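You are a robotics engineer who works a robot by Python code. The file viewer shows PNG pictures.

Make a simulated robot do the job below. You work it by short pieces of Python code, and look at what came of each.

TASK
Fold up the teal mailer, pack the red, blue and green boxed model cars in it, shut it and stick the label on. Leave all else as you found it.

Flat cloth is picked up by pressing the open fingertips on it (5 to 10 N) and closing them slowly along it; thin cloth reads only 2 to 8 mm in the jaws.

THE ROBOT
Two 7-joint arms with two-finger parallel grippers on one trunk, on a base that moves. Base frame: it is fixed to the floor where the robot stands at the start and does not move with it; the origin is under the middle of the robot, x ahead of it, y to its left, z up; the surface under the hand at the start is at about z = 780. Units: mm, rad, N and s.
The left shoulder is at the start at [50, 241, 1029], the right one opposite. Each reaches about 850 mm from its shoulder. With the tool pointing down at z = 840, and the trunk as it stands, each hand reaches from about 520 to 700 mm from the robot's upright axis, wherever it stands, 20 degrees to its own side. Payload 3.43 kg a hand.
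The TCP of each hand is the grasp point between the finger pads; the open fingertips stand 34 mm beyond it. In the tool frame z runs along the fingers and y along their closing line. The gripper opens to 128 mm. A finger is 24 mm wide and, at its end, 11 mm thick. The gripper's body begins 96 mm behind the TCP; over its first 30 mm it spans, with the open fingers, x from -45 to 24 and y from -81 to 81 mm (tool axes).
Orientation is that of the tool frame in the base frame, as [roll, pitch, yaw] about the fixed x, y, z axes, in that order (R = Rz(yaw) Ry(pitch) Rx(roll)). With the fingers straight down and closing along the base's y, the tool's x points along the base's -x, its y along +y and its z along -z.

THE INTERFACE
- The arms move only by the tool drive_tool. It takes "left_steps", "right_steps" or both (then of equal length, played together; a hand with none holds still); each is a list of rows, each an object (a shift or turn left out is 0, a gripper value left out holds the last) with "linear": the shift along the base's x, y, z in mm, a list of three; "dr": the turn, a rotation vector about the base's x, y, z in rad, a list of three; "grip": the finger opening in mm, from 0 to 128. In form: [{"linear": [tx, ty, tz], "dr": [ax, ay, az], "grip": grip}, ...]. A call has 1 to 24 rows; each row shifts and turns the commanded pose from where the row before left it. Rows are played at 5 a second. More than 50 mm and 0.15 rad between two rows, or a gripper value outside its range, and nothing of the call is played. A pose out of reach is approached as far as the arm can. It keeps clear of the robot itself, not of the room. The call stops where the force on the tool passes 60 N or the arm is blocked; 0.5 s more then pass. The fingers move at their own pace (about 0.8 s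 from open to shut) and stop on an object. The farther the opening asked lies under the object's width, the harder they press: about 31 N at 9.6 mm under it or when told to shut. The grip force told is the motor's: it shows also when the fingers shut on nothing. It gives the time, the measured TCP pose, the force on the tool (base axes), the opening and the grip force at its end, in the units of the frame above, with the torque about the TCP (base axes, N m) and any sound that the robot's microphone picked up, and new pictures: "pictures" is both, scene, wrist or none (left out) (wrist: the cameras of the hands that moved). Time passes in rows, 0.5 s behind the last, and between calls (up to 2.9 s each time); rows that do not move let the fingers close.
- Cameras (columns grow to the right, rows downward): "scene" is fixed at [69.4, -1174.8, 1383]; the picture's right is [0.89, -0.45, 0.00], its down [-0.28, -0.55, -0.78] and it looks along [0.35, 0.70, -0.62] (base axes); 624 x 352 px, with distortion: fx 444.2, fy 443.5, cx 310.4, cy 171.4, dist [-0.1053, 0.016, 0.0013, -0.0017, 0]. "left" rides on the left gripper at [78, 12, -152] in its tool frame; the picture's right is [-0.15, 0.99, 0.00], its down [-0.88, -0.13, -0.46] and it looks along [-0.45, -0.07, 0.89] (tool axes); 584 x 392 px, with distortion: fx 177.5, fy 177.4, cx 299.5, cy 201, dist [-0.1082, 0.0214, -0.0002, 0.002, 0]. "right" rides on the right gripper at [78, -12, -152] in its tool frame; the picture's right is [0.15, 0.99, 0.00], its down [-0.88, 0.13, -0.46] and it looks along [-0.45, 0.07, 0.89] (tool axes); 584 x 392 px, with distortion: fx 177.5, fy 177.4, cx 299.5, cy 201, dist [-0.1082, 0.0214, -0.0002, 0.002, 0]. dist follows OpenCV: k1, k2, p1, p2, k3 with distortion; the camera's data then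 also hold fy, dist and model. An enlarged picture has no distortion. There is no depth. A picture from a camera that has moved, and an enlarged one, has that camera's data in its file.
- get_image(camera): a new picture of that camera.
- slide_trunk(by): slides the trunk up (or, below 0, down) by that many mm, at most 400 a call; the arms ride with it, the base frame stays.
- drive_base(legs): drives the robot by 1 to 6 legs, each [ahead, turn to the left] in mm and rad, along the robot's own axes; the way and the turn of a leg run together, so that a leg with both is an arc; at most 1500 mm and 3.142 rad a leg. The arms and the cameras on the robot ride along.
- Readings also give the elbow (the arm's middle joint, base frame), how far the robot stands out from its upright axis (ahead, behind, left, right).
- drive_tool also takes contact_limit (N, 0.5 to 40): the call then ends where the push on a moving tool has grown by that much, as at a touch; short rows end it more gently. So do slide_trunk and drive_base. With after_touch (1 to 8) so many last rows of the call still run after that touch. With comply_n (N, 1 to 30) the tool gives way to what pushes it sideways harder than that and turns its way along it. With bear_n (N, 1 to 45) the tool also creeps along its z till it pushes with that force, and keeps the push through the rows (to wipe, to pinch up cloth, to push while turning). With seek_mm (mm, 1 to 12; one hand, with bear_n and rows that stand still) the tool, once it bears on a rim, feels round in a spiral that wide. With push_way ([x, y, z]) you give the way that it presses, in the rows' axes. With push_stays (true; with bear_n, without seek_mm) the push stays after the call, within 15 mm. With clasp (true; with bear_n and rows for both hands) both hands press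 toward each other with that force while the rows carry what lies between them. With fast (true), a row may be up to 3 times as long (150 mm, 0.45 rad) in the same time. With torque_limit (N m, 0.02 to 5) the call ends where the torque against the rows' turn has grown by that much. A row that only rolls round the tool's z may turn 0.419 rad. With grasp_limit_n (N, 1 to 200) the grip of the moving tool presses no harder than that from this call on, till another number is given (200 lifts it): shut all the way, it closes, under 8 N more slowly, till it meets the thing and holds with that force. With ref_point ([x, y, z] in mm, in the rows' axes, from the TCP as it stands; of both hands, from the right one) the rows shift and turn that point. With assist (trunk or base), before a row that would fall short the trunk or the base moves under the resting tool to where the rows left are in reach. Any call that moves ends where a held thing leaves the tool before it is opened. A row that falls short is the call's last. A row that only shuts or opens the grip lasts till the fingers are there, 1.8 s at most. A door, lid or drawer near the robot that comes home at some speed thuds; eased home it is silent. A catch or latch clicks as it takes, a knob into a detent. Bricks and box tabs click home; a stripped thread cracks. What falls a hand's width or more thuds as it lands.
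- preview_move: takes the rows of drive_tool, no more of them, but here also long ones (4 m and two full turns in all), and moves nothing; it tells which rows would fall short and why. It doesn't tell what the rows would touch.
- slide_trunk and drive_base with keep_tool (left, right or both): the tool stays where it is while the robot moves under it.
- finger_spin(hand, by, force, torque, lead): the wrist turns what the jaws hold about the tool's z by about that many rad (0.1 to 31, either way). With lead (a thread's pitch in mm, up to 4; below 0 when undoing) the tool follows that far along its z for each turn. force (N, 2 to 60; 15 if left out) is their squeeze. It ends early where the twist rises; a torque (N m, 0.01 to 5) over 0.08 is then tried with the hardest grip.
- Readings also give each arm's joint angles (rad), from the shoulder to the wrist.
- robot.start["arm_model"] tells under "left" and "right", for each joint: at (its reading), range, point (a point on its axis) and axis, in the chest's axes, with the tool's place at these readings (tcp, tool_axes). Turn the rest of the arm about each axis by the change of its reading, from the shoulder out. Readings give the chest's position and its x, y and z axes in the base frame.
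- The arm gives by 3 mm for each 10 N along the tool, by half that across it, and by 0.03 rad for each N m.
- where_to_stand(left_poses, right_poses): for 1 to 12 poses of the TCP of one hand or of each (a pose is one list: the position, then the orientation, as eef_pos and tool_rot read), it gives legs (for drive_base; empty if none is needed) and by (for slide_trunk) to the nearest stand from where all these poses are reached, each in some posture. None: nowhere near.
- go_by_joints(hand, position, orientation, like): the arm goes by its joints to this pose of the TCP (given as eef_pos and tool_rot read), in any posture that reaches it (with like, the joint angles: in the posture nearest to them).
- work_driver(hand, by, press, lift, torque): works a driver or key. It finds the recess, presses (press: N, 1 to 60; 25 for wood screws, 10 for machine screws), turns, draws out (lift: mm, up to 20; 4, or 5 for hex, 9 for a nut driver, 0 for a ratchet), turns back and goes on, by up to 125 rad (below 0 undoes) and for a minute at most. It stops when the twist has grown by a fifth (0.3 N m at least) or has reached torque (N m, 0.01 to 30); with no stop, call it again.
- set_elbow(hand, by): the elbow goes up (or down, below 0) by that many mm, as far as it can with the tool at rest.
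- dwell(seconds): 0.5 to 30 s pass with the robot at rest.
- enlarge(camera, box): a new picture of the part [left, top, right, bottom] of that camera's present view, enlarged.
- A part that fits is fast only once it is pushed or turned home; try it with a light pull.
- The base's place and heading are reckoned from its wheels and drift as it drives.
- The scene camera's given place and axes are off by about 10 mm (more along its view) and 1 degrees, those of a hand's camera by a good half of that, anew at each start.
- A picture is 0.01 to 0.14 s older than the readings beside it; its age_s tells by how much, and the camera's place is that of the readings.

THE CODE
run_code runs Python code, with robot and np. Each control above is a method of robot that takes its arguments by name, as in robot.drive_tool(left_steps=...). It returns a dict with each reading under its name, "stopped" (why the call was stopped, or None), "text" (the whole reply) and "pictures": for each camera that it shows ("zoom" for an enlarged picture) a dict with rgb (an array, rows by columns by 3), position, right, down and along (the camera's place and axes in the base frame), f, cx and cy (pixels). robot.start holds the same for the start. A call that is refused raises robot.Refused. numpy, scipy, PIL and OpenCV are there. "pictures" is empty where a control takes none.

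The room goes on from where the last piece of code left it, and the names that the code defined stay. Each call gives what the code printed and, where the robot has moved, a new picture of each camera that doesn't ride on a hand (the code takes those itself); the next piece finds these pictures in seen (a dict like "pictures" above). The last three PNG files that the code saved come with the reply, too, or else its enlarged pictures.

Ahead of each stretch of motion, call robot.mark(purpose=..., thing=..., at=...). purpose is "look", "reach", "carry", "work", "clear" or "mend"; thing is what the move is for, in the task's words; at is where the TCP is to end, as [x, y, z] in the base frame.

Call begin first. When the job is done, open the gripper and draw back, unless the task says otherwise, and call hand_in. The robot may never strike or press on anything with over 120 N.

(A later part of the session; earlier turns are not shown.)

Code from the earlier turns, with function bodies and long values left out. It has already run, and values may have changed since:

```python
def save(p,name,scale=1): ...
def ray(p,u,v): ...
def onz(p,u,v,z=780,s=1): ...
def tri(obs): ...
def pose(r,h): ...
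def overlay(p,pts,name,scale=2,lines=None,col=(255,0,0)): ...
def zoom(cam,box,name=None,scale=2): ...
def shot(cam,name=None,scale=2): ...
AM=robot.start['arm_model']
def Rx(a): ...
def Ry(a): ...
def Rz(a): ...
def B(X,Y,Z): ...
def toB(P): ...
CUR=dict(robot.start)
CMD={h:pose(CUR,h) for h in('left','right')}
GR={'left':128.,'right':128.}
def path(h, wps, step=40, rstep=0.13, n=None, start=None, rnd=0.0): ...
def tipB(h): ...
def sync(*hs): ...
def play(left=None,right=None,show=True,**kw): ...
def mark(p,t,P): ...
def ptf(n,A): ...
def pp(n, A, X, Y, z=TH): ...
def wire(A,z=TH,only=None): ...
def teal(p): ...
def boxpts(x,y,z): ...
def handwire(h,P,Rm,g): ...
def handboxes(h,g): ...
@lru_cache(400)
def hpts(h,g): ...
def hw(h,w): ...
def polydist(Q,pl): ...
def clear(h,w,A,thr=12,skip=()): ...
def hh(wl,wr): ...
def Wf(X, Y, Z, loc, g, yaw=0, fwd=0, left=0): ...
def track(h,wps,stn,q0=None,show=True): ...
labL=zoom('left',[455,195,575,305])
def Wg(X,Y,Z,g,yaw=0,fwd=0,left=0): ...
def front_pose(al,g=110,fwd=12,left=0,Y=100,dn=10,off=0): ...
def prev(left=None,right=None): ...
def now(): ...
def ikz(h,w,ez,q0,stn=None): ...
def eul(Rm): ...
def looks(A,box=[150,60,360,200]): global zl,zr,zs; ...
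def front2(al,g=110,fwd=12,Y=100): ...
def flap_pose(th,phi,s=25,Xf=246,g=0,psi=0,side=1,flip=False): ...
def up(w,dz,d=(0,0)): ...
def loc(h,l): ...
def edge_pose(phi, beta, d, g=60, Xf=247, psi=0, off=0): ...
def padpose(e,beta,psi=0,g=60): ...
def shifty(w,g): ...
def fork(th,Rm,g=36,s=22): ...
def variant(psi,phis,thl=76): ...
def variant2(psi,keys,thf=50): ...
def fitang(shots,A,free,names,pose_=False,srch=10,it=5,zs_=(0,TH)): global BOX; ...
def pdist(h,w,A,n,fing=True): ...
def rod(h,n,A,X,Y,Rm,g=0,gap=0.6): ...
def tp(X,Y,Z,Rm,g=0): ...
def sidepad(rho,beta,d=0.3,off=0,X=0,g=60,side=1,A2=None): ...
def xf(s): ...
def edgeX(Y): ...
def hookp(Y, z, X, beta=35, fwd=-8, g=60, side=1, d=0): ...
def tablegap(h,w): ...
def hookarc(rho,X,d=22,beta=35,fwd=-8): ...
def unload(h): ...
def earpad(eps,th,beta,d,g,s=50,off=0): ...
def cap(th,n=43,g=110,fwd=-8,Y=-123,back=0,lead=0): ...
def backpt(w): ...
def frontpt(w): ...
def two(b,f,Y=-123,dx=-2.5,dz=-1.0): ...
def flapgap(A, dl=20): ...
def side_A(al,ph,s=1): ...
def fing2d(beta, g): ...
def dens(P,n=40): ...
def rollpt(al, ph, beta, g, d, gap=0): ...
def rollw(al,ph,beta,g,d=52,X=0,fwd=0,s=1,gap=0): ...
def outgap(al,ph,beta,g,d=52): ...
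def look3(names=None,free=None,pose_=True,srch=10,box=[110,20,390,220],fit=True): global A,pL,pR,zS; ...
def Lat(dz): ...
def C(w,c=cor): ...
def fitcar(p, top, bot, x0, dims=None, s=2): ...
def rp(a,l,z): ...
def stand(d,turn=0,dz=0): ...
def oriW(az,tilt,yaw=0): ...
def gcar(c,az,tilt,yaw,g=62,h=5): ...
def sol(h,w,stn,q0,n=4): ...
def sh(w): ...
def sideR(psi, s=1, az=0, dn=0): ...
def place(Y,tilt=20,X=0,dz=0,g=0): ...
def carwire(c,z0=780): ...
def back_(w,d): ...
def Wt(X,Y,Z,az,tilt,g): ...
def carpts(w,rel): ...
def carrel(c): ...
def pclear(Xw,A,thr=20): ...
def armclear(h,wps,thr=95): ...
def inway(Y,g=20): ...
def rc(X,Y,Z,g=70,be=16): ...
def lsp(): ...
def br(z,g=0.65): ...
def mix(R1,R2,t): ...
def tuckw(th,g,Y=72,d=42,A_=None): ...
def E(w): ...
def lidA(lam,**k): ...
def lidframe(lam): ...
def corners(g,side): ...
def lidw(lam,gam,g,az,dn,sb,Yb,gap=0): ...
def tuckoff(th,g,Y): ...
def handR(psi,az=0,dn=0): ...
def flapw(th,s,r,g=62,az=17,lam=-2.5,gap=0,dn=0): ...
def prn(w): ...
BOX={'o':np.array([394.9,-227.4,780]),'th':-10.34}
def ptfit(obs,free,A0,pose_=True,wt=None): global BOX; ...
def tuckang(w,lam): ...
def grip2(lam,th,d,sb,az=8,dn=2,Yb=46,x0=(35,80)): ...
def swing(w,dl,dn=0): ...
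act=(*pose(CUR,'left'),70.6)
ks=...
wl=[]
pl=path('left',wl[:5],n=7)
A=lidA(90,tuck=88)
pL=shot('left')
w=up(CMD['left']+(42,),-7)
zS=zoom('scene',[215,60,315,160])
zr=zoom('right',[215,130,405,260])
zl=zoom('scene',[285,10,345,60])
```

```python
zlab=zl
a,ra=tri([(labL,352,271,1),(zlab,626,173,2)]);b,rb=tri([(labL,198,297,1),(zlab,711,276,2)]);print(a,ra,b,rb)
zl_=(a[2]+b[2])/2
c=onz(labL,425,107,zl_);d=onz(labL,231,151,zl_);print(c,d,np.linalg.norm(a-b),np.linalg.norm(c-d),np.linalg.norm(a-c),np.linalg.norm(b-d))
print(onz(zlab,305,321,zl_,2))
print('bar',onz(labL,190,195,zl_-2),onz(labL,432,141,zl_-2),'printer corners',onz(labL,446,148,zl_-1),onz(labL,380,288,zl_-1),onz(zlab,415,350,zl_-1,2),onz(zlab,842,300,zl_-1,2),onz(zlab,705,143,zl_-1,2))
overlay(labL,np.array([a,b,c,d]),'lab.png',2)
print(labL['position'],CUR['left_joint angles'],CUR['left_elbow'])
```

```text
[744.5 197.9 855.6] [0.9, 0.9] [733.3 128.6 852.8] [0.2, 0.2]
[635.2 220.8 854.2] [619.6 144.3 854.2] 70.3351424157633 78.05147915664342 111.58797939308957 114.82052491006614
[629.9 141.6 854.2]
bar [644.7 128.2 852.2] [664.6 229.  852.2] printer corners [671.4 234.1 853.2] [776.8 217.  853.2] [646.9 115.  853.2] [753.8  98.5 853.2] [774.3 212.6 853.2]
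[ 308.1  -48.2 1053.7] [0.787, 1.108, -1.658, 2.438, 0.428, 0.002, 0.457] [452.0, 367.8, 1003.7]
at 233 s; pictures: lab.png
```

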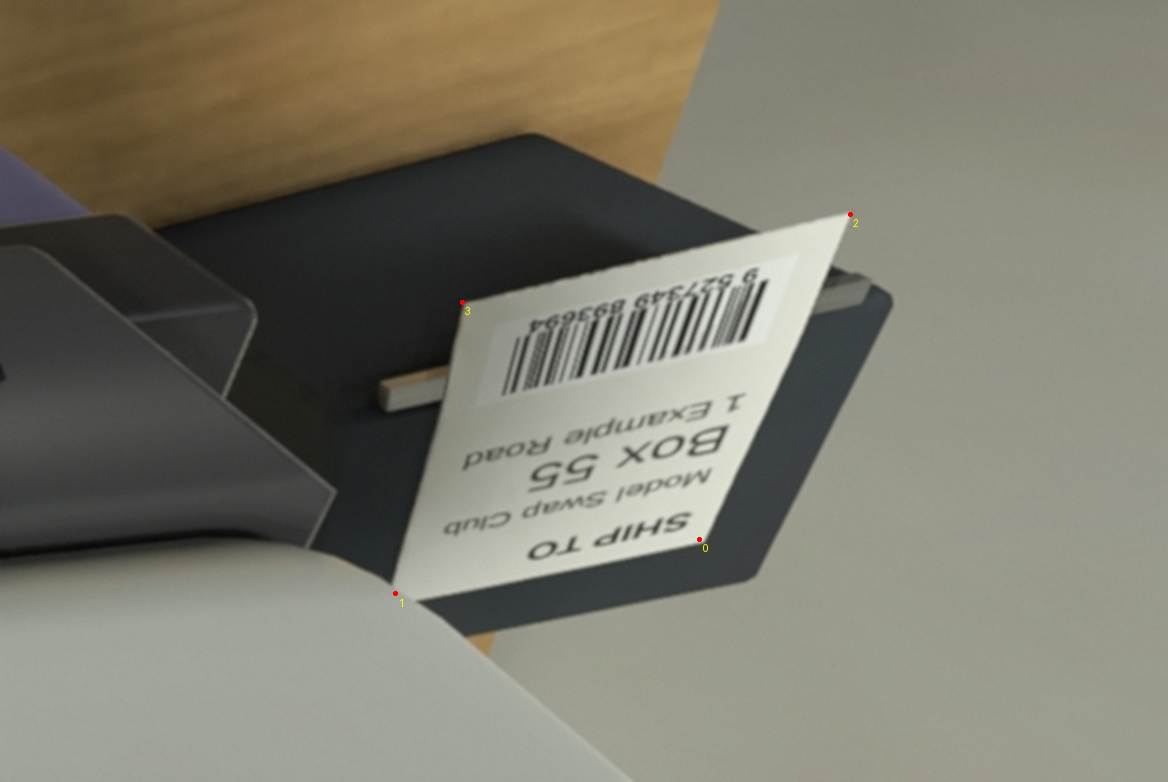

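```python
def levR(az,cam,pitch=0,roll=0):
    # level hand pointing to azimuth az, closing up-down; cam=+1: camera to the hand's left
    z=np.array([1,0,0.]);x=np.array([0,cam,0.]);M=np.c_[x,np.cross(z,x),z]
    return Rz(az)@Ry(pitch)@Rx(roll)@M
Lc=(c+d)/2;Lax=-10.
qn=np.array(CUR['left_joint angles']);S=now()
def gsol(w,n=25):
    lo,hi=np.array(AM['left']['range']).T;rng=np.random.default_rng(0);out=[]
    for k in range(n):
        q0=qn+rng.normal(0,[.5,.4,.5,.5,1.2,.8,1.2]) if k else qn
        q,e1,e2,el,wr_=sol('left',w,S,np.clip(q0,lo+.1,hi-.1),3)
        if e1<1 and e2<.01: out.append((np.min(np.minimum(q-lo,hi-q)).round(2),q.round(2).tolist(),el.tolist()))
    out.sort(key=lambda t:np.linalg.norm(np.array(t[1])-qn));return out[:2]
for rel_az in(-90,-78,-65):
    for cam in(1,-1):
        Rm=levR(Lax+rel_az,cam);tip=Lc+Rz(Lax)@[8,-5,0];w=(tip-34*Rm[:,2],Rm,30)
        Rm2=levR(BOX['th']+rel_az,cam,3);w2=(B(-48,-5,97)-34*Rm2[:,2],Rm2,0)
        print(rel_az,cam,'pick',gsol(w,8),robot.where_to_stand(left_poses=[list(map(float,w[0]))+eul(w[1])])['text'].replace('\n',' '))
        print('      place',gsol(w2,4),robot.where_to_stand(left_poses=[list(map(float,w2[0]))+eul(w2[1])])['text'].replace('\n',' '))
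```

```text
-90 1 pick [(np.float64(0.17), [0.81, 1.21, -1.5, 0.78, 0.11, 1.83, -0.66], [442.0, 386.0, 1027.0]), (np.float64(0.17), [0.88, 1.21, -1.63, 0.78, 0.17, 1.84, -0.68], [445.0, 384.0, 1031.0])] legs: [[0.0, -1.107], [-167.7, 0.0], [0.0, 1.107]] by: -100.0
      place [(np.float64(0.19), [0.34, 0.89, -1.29, 2.33, -0.57, -0.05, -0.45], [404.0, 342.0, 918.0]), (np.float64(0.19), [0.32, 0.88, -1.27, 2.33, -0.22, -0.04, -0.8], [400.0, 343.0, 916.0])] legs: [] by: 0.0
-90 -1 pick [(np.float64(0.16), [1.03, 1.19, -1.9, 0.78, 0.29, 1.85, 2.4], [454.0, 380.0, 1041.0]), (np.float64(0.15), [1.11, 1.18, -2.07, 0.78, 0.36, 1.86, 2.36], [460.0, 376.0, 1047.0])] legs: [[0.0, -1.107], [-167.7, 0.0], [0.0, 1.107]] by: -100.0
      place [(np.float64(0.19), [0.23, 0.86, -1.17, 2.33, 0.95, -0.07, 1.14], [384.0, 345.0, 906.0]), (np.float64(0.19), [0.21, 0.85, -1.14, 2.33, 1.08, -0.08, 1.01], [380.0, 345.0, 903.0])] legs: [] by: 100.0
-78 1 pick [(np.float64(0.44), [0.71, 1.39, -1.52, 1.1, 0.29, 1.56, -0.77], [406.0, 421.0, 1059.0]), (np.float64(0.44), [0.68, 1.39, -1.49, 1.1, 0.28, 1.56, -0.77], [406.0, 421.0, 1058.0])] legs: [[0.0, -1.571], [-75.0, 0.0], [0.0, 1.571]] by: 0.0
      place [(np.float64(0.12), [0.39, 0.84, -1.54, 2.4, -1.04, -0.45, -0.1], [409.0, 329.0, 911.0]), (np.float64(0.12), [0.65, 0.82, -1.8, 2.4, -1.12, -0.61, 0.06], [450.0, 309.0, 933.0])] legs: [] by: 100.0
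-78 -1 pick [(np.float64(0.43), [0.89, 1.39, -1.75, 1.1, 0.35, 1.58, 2.34], [413.0, 418.0, 1065.0]), (np.float64(0.43), [0.9, 1.39, -1.77, 1.1, 0.35, 1.58, 2.34], [413.0, 418.0, 1065.0])] legs: [[0.0, -1.571], [-75.0, 0.0], [0.0, 1.571]] by: 0.0
      place [(np.float64(0.12), [-0.34, 0.59, -0.77, 2.4, 0.72, -0.27, 1.01], [238.0, 336.0, 859.0]), (np.float64(0.12), [0.69, 0.82, -1.84, 2.4, 2.01, 0.64, 0.09], [457.0, 305.0, 937.0])] legs: [[-75.0, 0.0]] by: 0.0
-65 1 pick [(np.float64(0.66), [0.72, 1.54, -1.67, 1.38, 0.53, 1.34, -0.96], [380.0, 440.0, 1092.0]), (np.float64(0.67), [0.57, 1.54, -1.51, 1.38, 0.52, 1.34, -0.96], [379.0, 440.0, 1091.0])] legs: [] by: -100.0
      place [(np.float64(0.11), [0.35, 0.69, -1.7, 2.4, -1.13, -0.85, -0.19], [394.0, 297.0, 878.0]), (np.float64(0.11), [0.44, 0.68, -1.78, 2.4, -1.13, -0.91, -0.15], [411.0, 288.0, 884.0])] legs: [[-75.0, 0.0]] by: 0.0
-65 -1 pick [(np.float64(0.66), [0.76, 1.54, -1.71, 1.38, 0.53, 1.34, 2.18], [381.0, 440.0, 1092.0]), (np.float64(0.66), [0.61, 1.54, -1.55, 1.38, 0.52, 1.34, 2.18], [380.0, 440.0, 1091.0])] legs: [] by: -100.0
      place [(np.float64(0.11), [0.37, 0.69, -1.71, 2.4, 2.01, 0.86, -0.18], [398.0, 295.0, 880.0]), (np.float64(0.11), [0.43, 0.68, -1.77, 2.4, 2.01, 0.91, -0.15], [410.0, 288.0, 884.0])] legs: [[0.0, 0.785], [-106.1, 0.0], [0.0, -0.785]] by: 0.0
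at 233 s; pictures: scene
```

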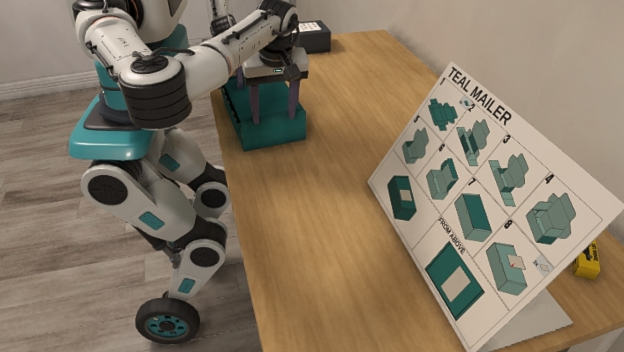

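```python
RAZ=-84
def prn(w):
    X,ids=hw('left',w);Q=(X-[647,115,0])@Rz(-9.5)
    d1=np.linalg.norm(Q-np.c_[np.clip(Q[:,0],0,112),np.clip(Q[:,1],0,122),np.minimum(Q[:,2],856)],axis=1).min()
    d2=np.linalg.norm(Q-np.c_[np.clip(Q[:,0],-34,0),np.clip(Q[:,1],22,104),np.full(len(Q),854)],axis=1).min();return round(d1),round(d2)
Rg=levR(Lax+RAZ,1)
def labw(dx,dy,dz,g): return (Lc+Rz(Lax)@[dx,dy,dz]-34*Rg[:,2],Rg,g)
wpre=labw(-32,-6,0,36);wgrasp=labw(9,-6,0,30)
R0w=CMD['left'][1]
wl=[up(CMD['left']+(42,),28,(0,8)),tp(-45,130,140,mix(R0w,Rg,0.35),40),(np.array([470,60,895.])-34*Rg[:,2],mix(R0w,Rg,0.8),36),(np.array([540,175,860.])-34*Rg[:,2],Rg,36),wpre]
pl=path('left',wl,step=42,rstep=0.14)
for w,r in zip(pl+[wgrasp],armclear('left',pl+[wgrasp])): print((w[0]+34*w[1][:,2]).round(),clear('left',w,A,thr=20),prn(w),r[:2])
unload('right');t=tipB('right')
hov=Wg(38,-45,116,0,90,0,16)
pr=path('right',[Wg(t[0],t[1],84,70,90-3.6,0,16)],n=2);pr+=path('right',[Wg(4,-115,110,50,88,0,16),hov],start=pr[-1],step=25)
print([hh(pl[min(i,len(pl)-1)],w)[0] for i,w in enumerate(pr)])
prev(left=pl+[wgrasp],right=pr)
```

```text
[ 325. -163.  894.] {'lid': ('tip+', 17.0)} (230, 204) ([0.95, 1.16, -1.75, 2.49, 0.45, 0.01, 0.49], np.float64(2.9))
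[ 332. -146.  900.] {} (234, 206) ([1.01, 1.24, -1.83, 2.49, 0.36, 0.11, 0.44], np.float64(6.4))
[ 339. -128.  906.] {} (218, 193) ([1.04, 1.33, -1.86, 2.49, 0.27, 0.19, 0.38], np.float64(9.0))
[ 346. -111.  912.] {} (204, 177) ([1.04, 1.42, -1.87, 2.49, 0.2, 0.28, 0.3], np.float64(10.5))
[353. -94. 918.] {} (192, 163) ([1.04, 1.51, -1.88, 2.49, 0.16, 0.36, 0.2], np.float64(11.1))
[369. -71. 917.] {} (174, 142) ([1.05, 1.62, -1.89, 2.49, 0.12, 0.43, 0.1], np.float64(5.2))
[389. -45. 912.] {} (152, 121) ([1.06, 1.72, -1.9, 2.46, 0.09, 0.52, -0.01], np.float64(0.0))
[409. -20. 907.] {} (132, 100) ([1.08, 1.76, -1.92, 2.37, 0.09, 0.66, -0.13], np.float64(0.0))
[428.   6. 902.] {} (115, 84) ([1.1, 1.78, -1.94, 2.27, 0.09, 0.78, -0.26], np.float64(0.0))
[448.  31. 898.] {} (101, 71) ([1.13, 1.78, -1.97, 2.16, 0.1, 0.91, -0.39], np.float64(0.0))
[467.  57. 893.] {} (88, 56) ([1.15, 1.77, -1.99, 2.04, 0.12, 1.03, -0.52], np.float64(0.0))
[488.  89. 885.] {} (73, 50) ([1.16, 1.74, -2.02, 1.88, 0.14, 1.16, -0.63], np.float64(0.0))
[508. 122. 875.] {} (73, 70) ([1.17, 1.69, -2.04, 1.72, 0.17, 1.31, -0.74], np.float64(0.0))
[528. 155. 866.] {'table': ('body', 18.9)} (93, 80) ([1.15, 1.62, -2.07, 1.53, 0.22, 1.46, -0.86], np.float64(0.0))
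[555. 177. 858.] {'table': ('body', 11.4)} (89, 56) ([1.13, 1.53, -2.08, 1.33, 0.28, 1.58, -0.92], np.float64(0.0))
[595. 182. 854.] {'table': ('body', 7.2)} (51, 24) ([1.12, 1.41, -2.07, 1.14, 0.33, 1.66, -0.87], np.float64(0.0))
[635. 175. 854.] {'table': ('body', 7.2)} (10, 15) ([1.12, 1.28, -2.05, 0.95, 0.38, 1.72, -0.8], np.float64(0.0))
[163, 182, 191, 195, 196, 202, 211]
17 rows: left hand would fall short: row 1, 2, 3, 4, 5 (row 1: joint 4 at its end (1 is at the shoulder); short by 4.0 mm and 0.0 rad; another posture of the arm reaches the last pose; with assist the robot looks for a place from which the rows are in reach)
at 233 s; pictures: scene
```

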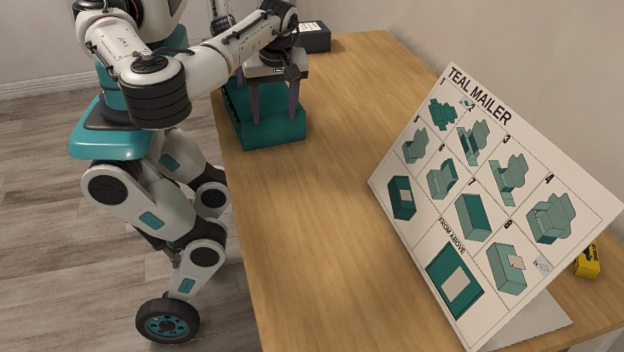

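```python
R1=handR(185,10,8)
wl=[tp(-52,50,112,mix(R0w,R1,0.45),42),tp(-20,85,125,R1,40),tp(15,170,130,mix(R1,Rg,0.45),38),(np.array([475,70,890.])-34*Rg[:,2],mix(R1,Rg,0.85),36),(np.array([540,172,862.])-34*Rg[:,2],Rg,36),wpre]
pl=path('left',wl,step=42,rstep=0.14)
for w,r in zip(pl+[wgrasp],armclear('left',pl+[wgrasp])): print((w[0]+34*w[1][:,2]).round(),clear('left',w,A,thr=20),prn(w),r[0][3],r[1])
print([hh(pl[min(i,len(pl)-1)],w)[0] for i,w in enumerate(pr)])
if prev(left=pl+[wgrasp],right=pr):
    mark('reach','label',pl[-1][0])
    o=play(left=pl,right=pr)
    pR=shot('right');save(br(pR),'r.png',2)
    zl=zoom('left',[200,80,400,260]);overlay(br(zl),np.array([a,b,c,d]),'l.png',2)
    zS=zoom('scene',[200,0,350,160]);save(br(zS),'s.png',2)
```

```text
[ 343. -163.  894.] {'lid': ('tip+', 19.1)} (201, 176) 2.43 0.0
[ 373. -138.  905.] {} (173, 145) 2.37 0.0
[ 383. -121.  906.] {} (157, 135) 2.37 0.0
[ 392. -105.  907.] {} (140, 116) 2.37 0.0
[400. -89. 908.] {} (126, 99) 2.36 0.0
[409. -73. 909.] {} (116, 85) 2.35 0.0
[418. -57. 910.] {} (109, 78) 2.33 0.0
[430. -30. 905.] {} (99, 69) 2.27 0.0
[443.  -2. 901.] {} (92, 63) 2.19 0.0
[455.  26. 896.] {} (88, 58) 2.11 0.0
[468.  55. 891.] {} (83, 51) 2.01 0.0
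[484.  85. 885.] {} (72, 46) 1.88 0.0
[506. 118. 876.] {} (70, 66) 1.72 0.0
[527. 152. 867.] {} (89, 80) 1.54 0.0
[555. 175. 860.] {'table': ('body', 12.8)} (88, 56) 1.34 0.0
[595. 182. 854.] {'table': ('body', 7.2)} (51, 24) 1.14 0.0
[635. 175. 854.] {'table': ('body', 7.2)} (10, 15) 0.95 0.0
[166, 198, 205, 206, 204, 202, 200]
17 rows: every row is in reach
t 237.2 stopped: None
  left tipB [162.4 430.3  75.2] F [0.8, 0.0, 0.2] M [0.01, 0.0, -0.01] open 36.3 0.0 err [0.7 2.9 1.1] 0.003
  right tipB [ 36.9 -45.2 116.9] F [-0.3, -0.2, 0.1] M [0.0, 0.01, -0.01] open 0.2 13.7 err [-0.9  0.3  1. ] 0.015
  > left joints allow a turn about the tool's z of: [2.094, -3.84]
  > right joints allow a turn about the tool's z of: [3.665, -2.443]
  > stops so far: 1, the hardest at 74 N
at 237 s; pictures: scene, r.png, l.png, s.png
```

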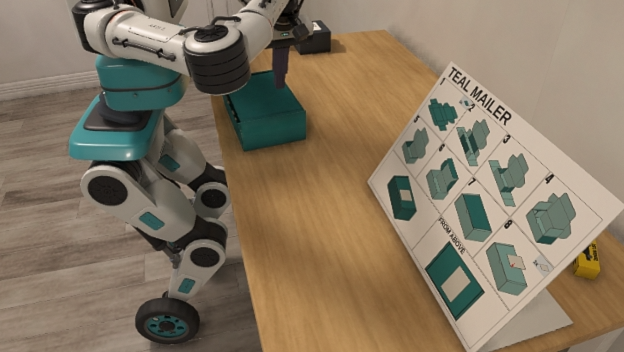

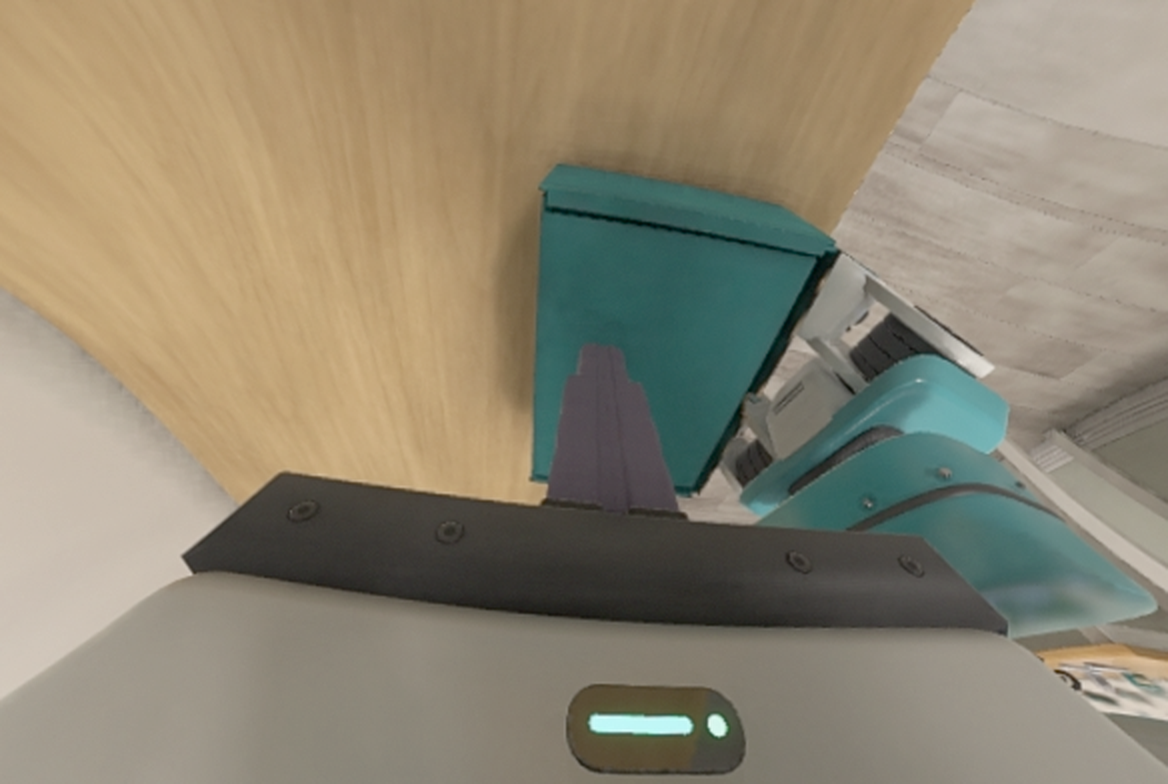

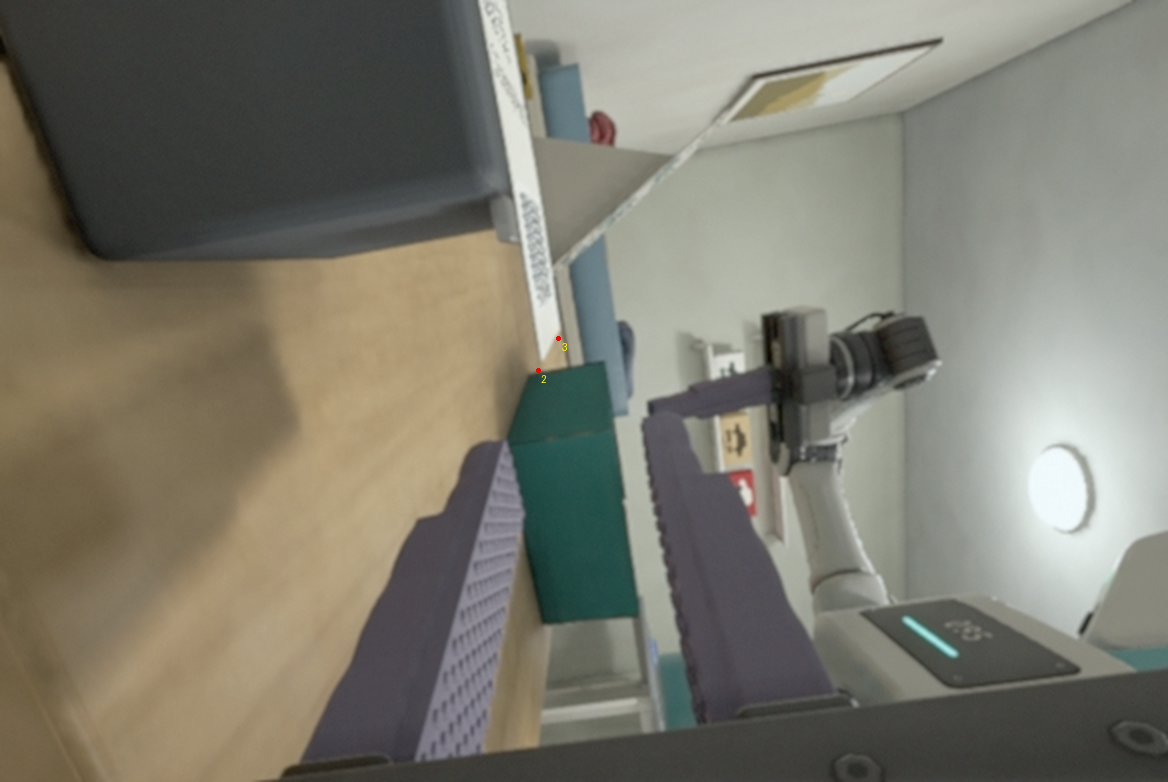

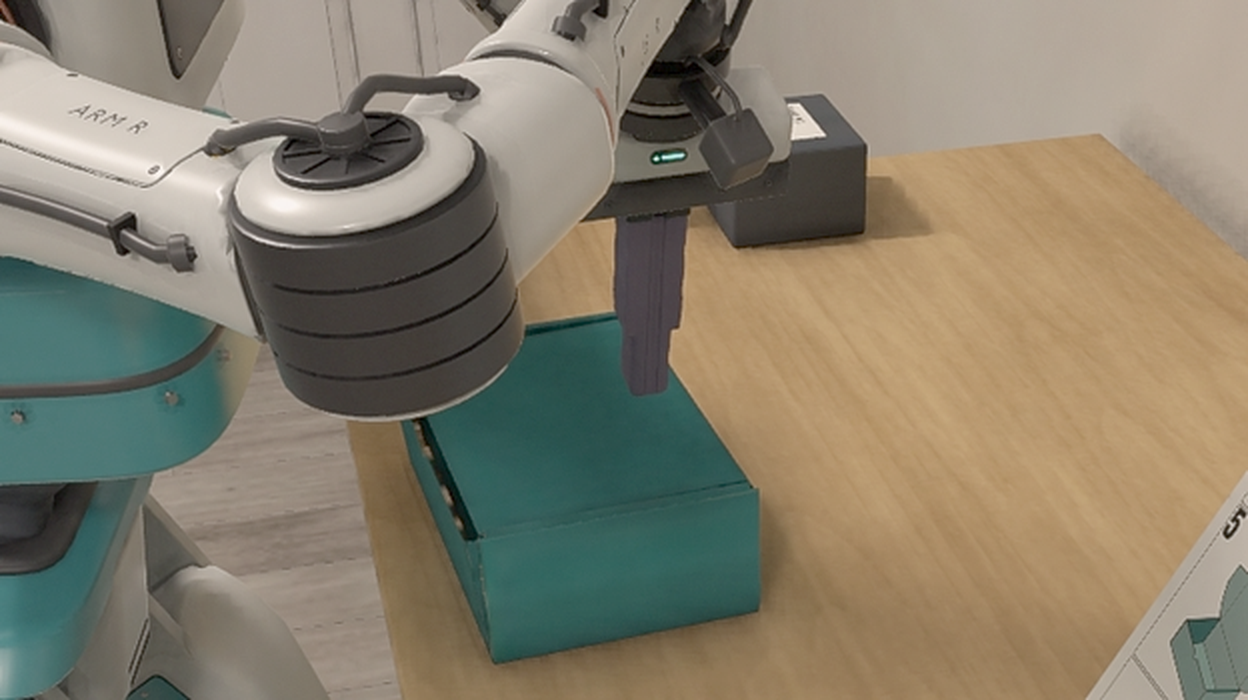

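```python
zl=zoom('left',[262,110,322,175]);overlay(br(zl,0.8),np.array([a,b,c,d]),'l.png',2)
zl2=zoom('left',[215,0,335,175]);overlay(br(zl2,0.8),np.array([a,b,c,d]),'l2.png',2)
print(zl['position'])
```

```text
[682.1 366.4 869.8]
at 237 s; pictures: l.png, l2.png
```

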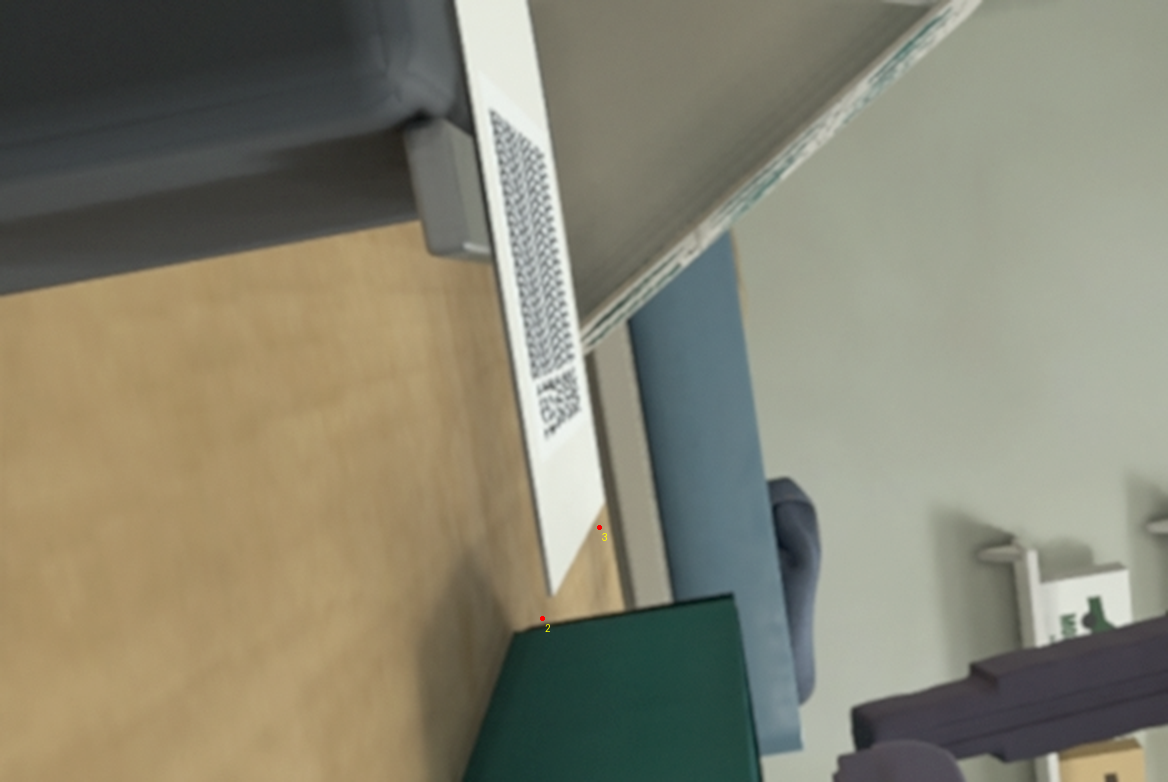

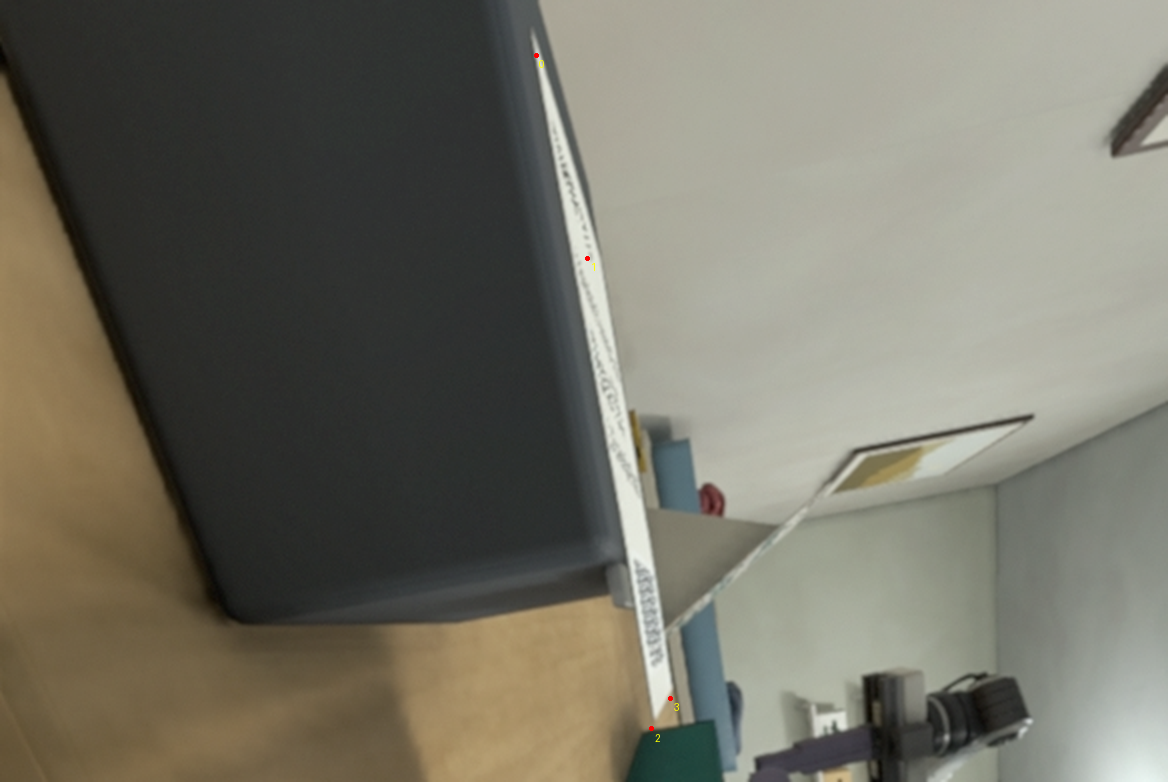

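```python
def ony(p,u,v,y,s=2):
    dd=ray(p,(u+.5)/s-.5,(v+.5)/s-.5);o_=np.asarray(p['position'],float);return o_+dd*(y-o_[1])/dd[1]
c2=ony(zl,552,595,219);d2=ony(zl,605,505,144);bar=ony(zl,465,252,228);a2=ony(zl2,532,30,199)
print(c2,d2,bar,a2,(bar-c2)@Rz(Lax))
Lc=(c2+d2)/2;print(Lc)
eL=pose(CUR,'left')[0]-CMD['left'][0]
wg=labw(7,-6,0,22);wg=(wg[0]-eL,wg[1],22)
X,ids=hw('left',(wg[0]+eL,wg[1],22));Q=(X-Lc)@Rz(Lax);m=(Q[:,1]<60)&(Q[:,2]<0);print('lower finger reaches',Q[m,0].max().round(1))
pl=path('left',[wg],n=3)
if prev(left=pl):
    mark('reach','label',wg[0])
    o=play(left=pl,contact_limit=6)
zl=zoom('left',[240,100,360,240]);save(br(zl,0.8),'l.png',2)
```

```text
[636.3 219.  855.1] [621.9 144.  855.2] [661.9 228.  854.9] [746.9 199.  855.8] [23.7 13.3 -0.2]
[629.1 181.5 855.2]
lower finger reaches 18.9
3 rows: every row is in reach
t 239.2 stopped: None
  left tipB [202.1 424.6  76.1] F [-0.3, 0.1, 0.1] M [0.0, 0.01, 0.0] open 21.9 0.0 err [0.3 3.3 1.9] 0.004
  right tipB [ 37.  -45.3 116.8] F [-1.3, 0.5, 0.0] M [-0.02, -0.01, 0.01] open 0.2 13.9 err [-0.8  0.2  0.9] 0.015
  > left joints allow a turn about the tool's z of: [2.269, -3.84]
  > stops so far: 1, the hardest at 74 N
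at 239 s; pictures: scene, l.png
```

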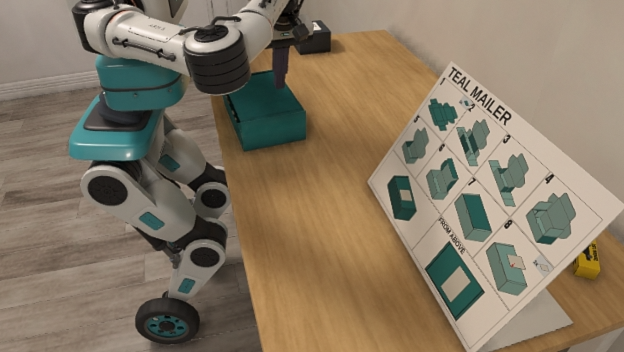

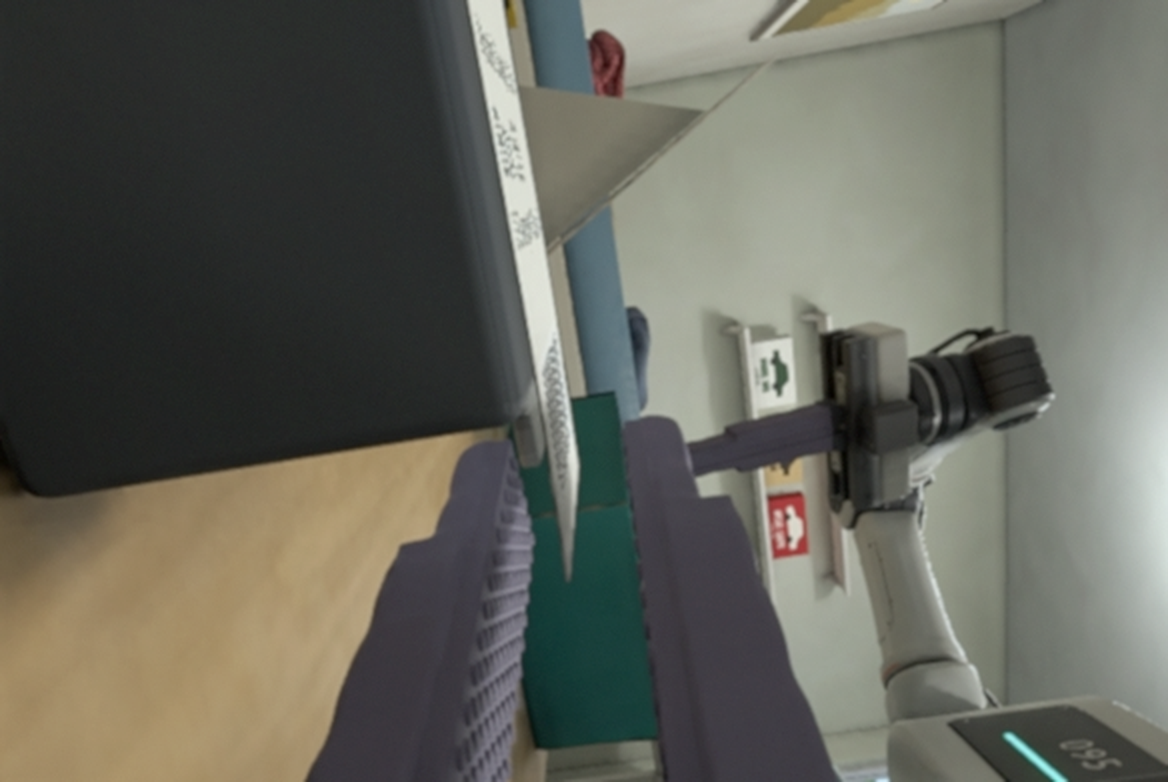

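```python
w0=(CMD['left'][0]+[0,0,-0.6],CMD['left'][1],0)
mark('reach','label',w0[0])
o=play(left=[(w0[0],w0[1],10),w0,w0,w0],grasp_limit_n=22)
PLg,RLg=pose(CUR,'left')
w1=(w0[0]+Rz(Lax)@[-22,0,16],w0[1],0)
mark('carry','label',w1[0])
o=play(left=path('left',[w1],n=3),contact_limit=15)
zl=zoom('left',[200,0,380,240]);save(br(zl,0.8),'l.png',2)
zs=zoom('scene',[285,5,345,55]);save(br(zs),'s.png',2)
```

```text
t 241.3 stopped: None
  left tipB [201.3 426.5  75.8] F [0.6, -0.1, 0.4] M [0.04, 0.0, 0.08] open 0.2 30.6 err [-0.3  5.2  2.2] 0.005
  right tipB [ 36.9 -45.3 116.9] F [-0.3, 0.0, -0.4] M [-0.01, 0.0, -0.01] open 0.2 14.0 err [-0.9  0.2  1. ] 0.015
  > left_mean force: [0.1, -0.13, 0.3]
  > right_mean force: [0.07, -0.01, -0.14]
  > left joints allow a turn about the tool's z of: [2.269, -3.84]
  > stops so far: 1, the hardest at 74 N
t 242.8 stopped: None
  left tipB [179.3 424.8  94.4] F [0.4, -0.3, -0.4] M [-0.06, 0.02, -0.03] open 0.2 30.7 err [-0.6  2.3  4.9] 0.004
  right tipB [ 36.8 -45.3 116.9] F [0.5, -0.3, -0.4] M [0.01, -0.01, 0.01] open 0.2 14.2 err [-1.   0.2  1. ] 0.015
  > left joints allow a turn about the tool's z of: [2.269, -3.84]
  > stops so far: 1, the hardest at 74 N
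at 243 s; pictures: scene, l.png, s.png
```

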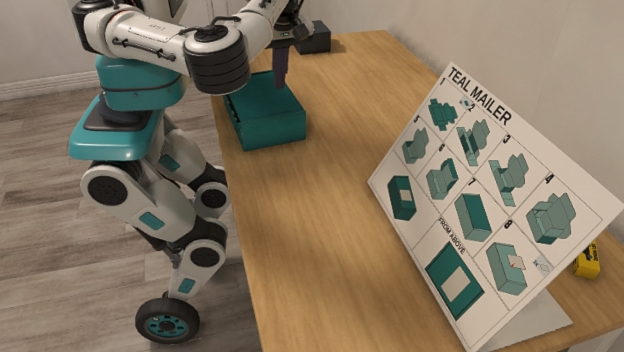

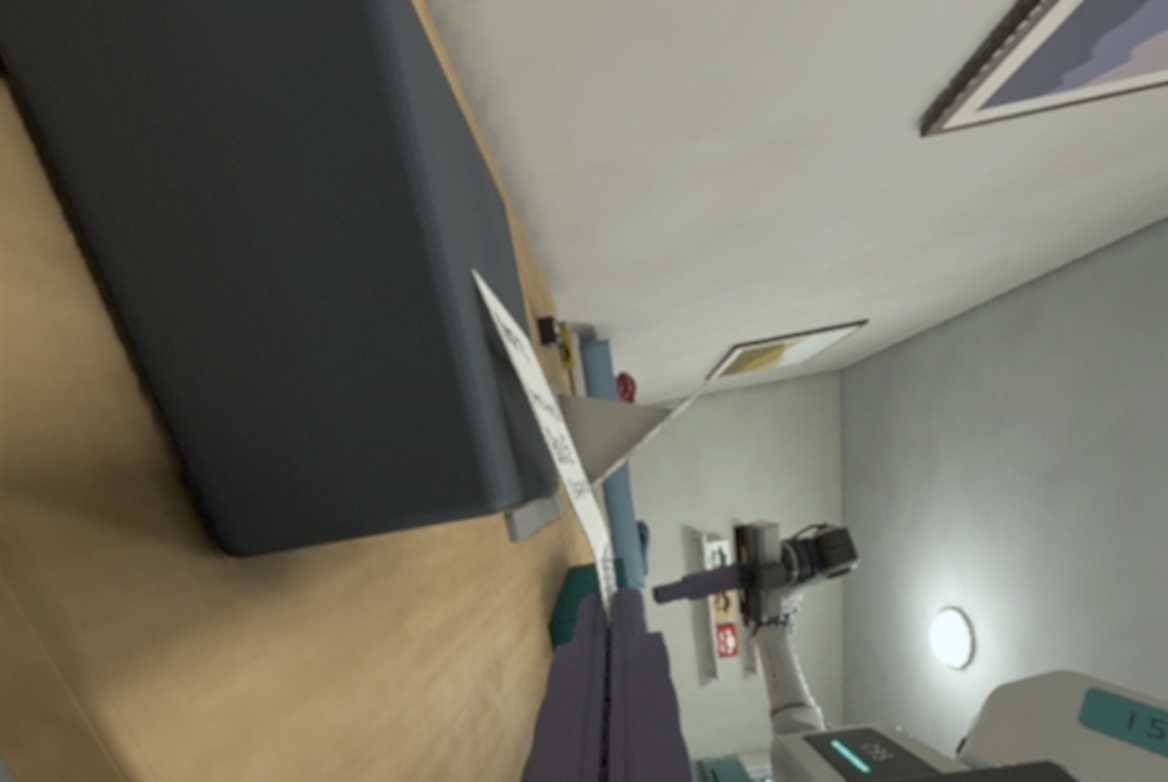

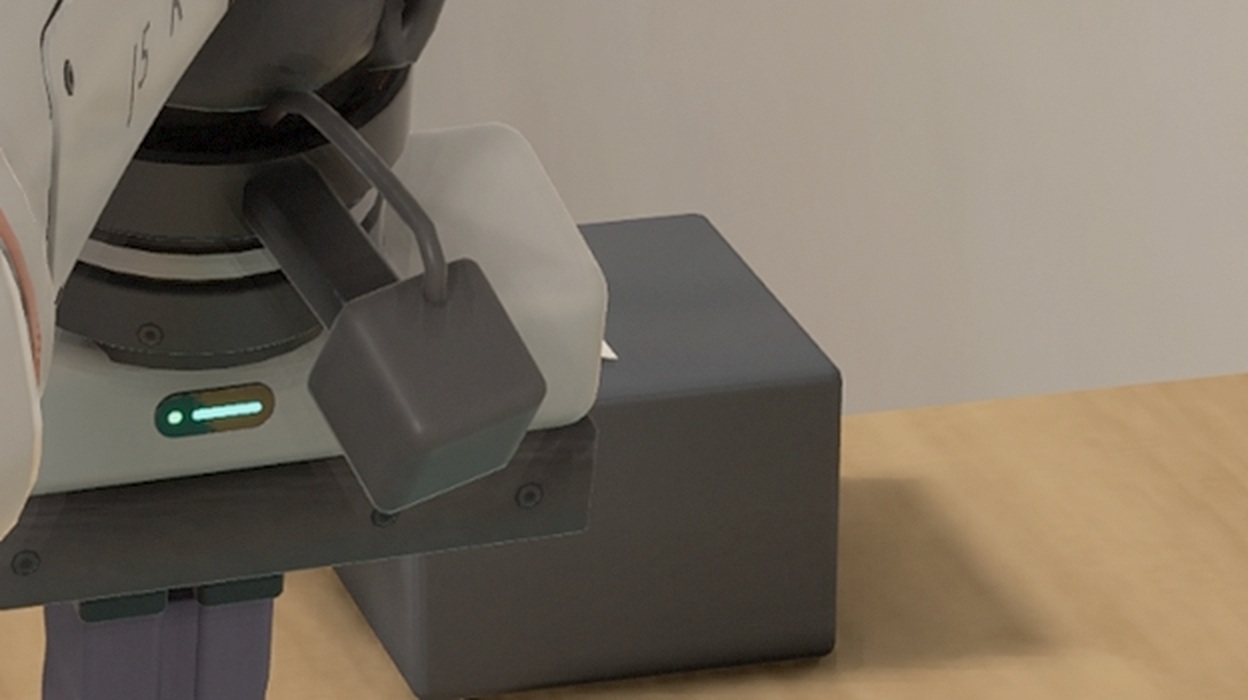

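```python
def tipw(P,Rm,g=0): return (np.array(P,float)-34*Rm[:,2],Rm,g)
pl=path('left',[tipw([585,170,912],Rg),tipw([520,90,945],Rg)],step=30)
if prev(left=pl):
    mark('carry','label',pl[-1][0])
    o=play(left=pl)
zl=zoom('left',[180,0,380,240]);save(br(zl,0.8),'l.png',2)
pR=shot('right');save(br(pR),'r.png',2)
```

```text
6 rows: every row is in reach
t 244.4 stopped: None
  left tipB [ 99.4 331.  166.6] F [-0.7, 0.5, 0.9] M [-0.01, -0.02, -0.01] open 0.2 31.4 err [1.5 3.8 1.6] 0.002
  right tipB [ 36.9 -45.2 116.8] F [-0.5, 0.6, 1.0] M [-0.02, -0.02, 0.02] open 0.2 14.1 err [-0.9  0.3  0.9] 0.015
  > left joints allow a turn about the tool's z of: [3.142, -3.84]
  > stops so far: 1, the hardest at 74 N
at 244 s; pictures: scene, l.png, r.png
```

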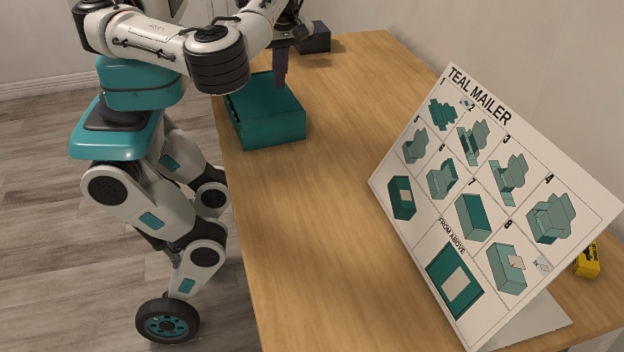

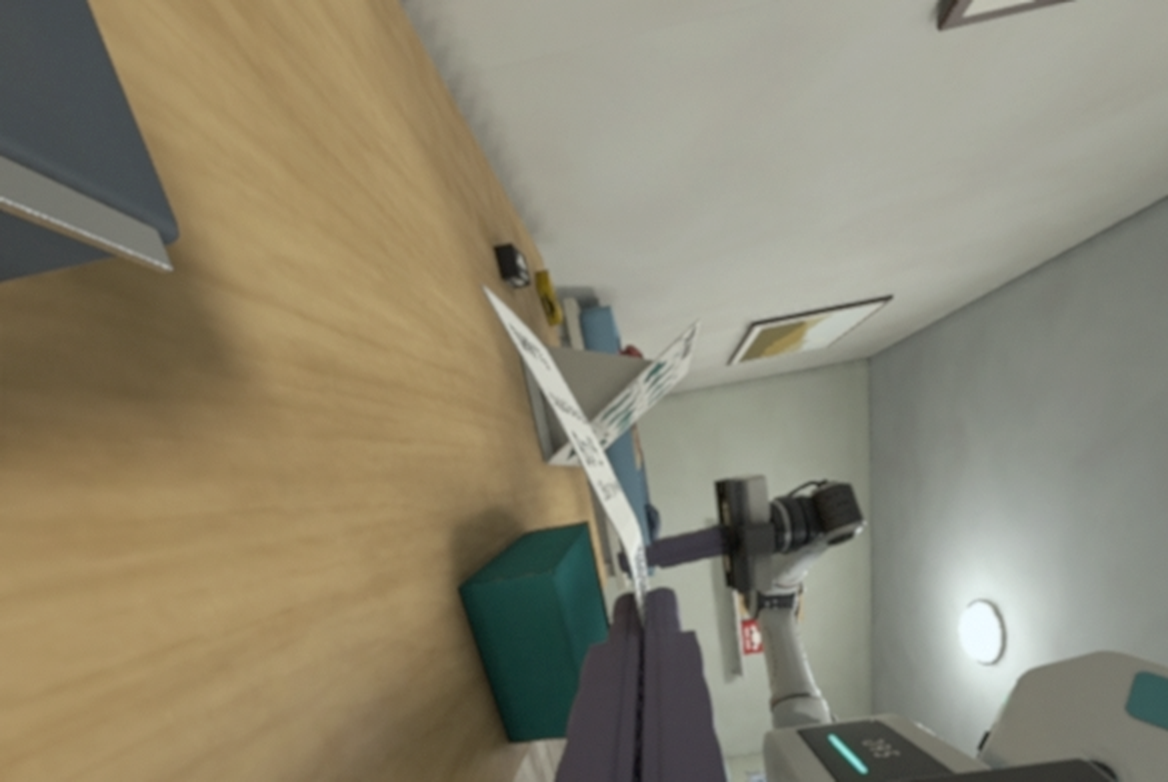

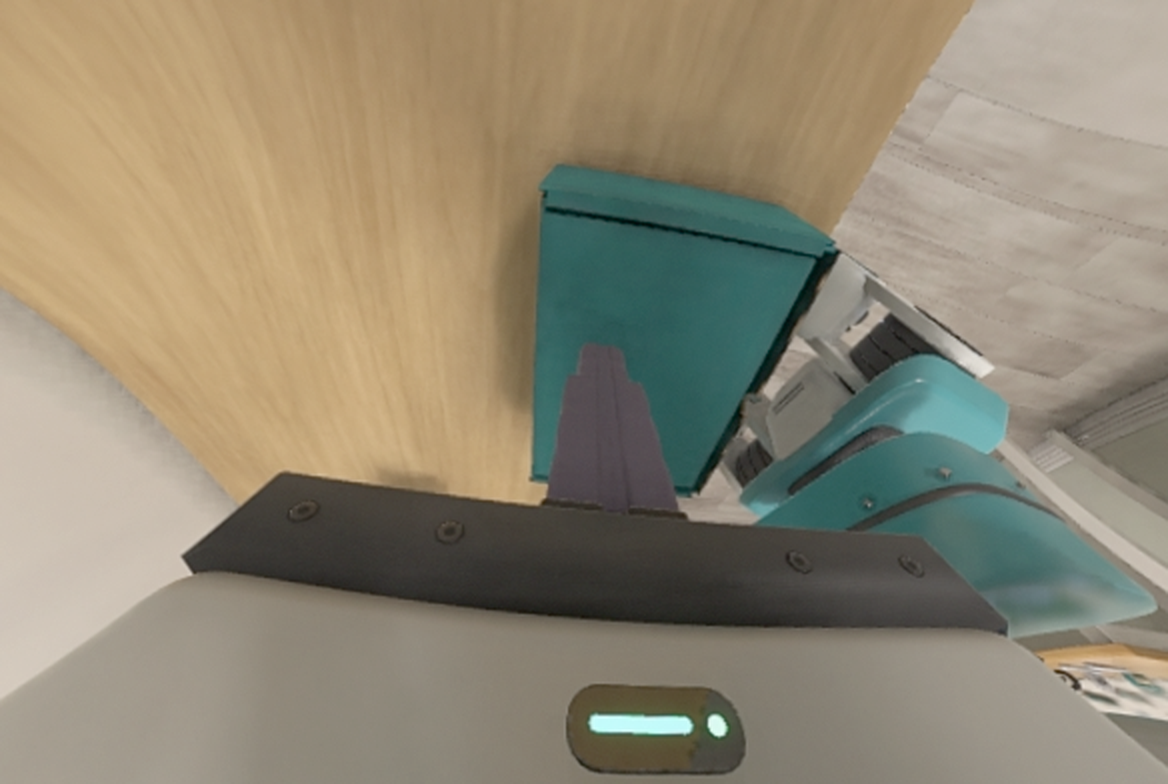

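```python
zr=zoom('right',[250,72,430,257]);save(br(zr),'r.png',2)
zs=zoom('scene',[215,60,315,160]);save(br(zs),'s.png',2)
zl3=zoom('left',[235,70,315,205]);save(br(zl3,0.8),'l.png',2)
```

```text
at 244 s; pictures: r.png, s.png, l.png
```

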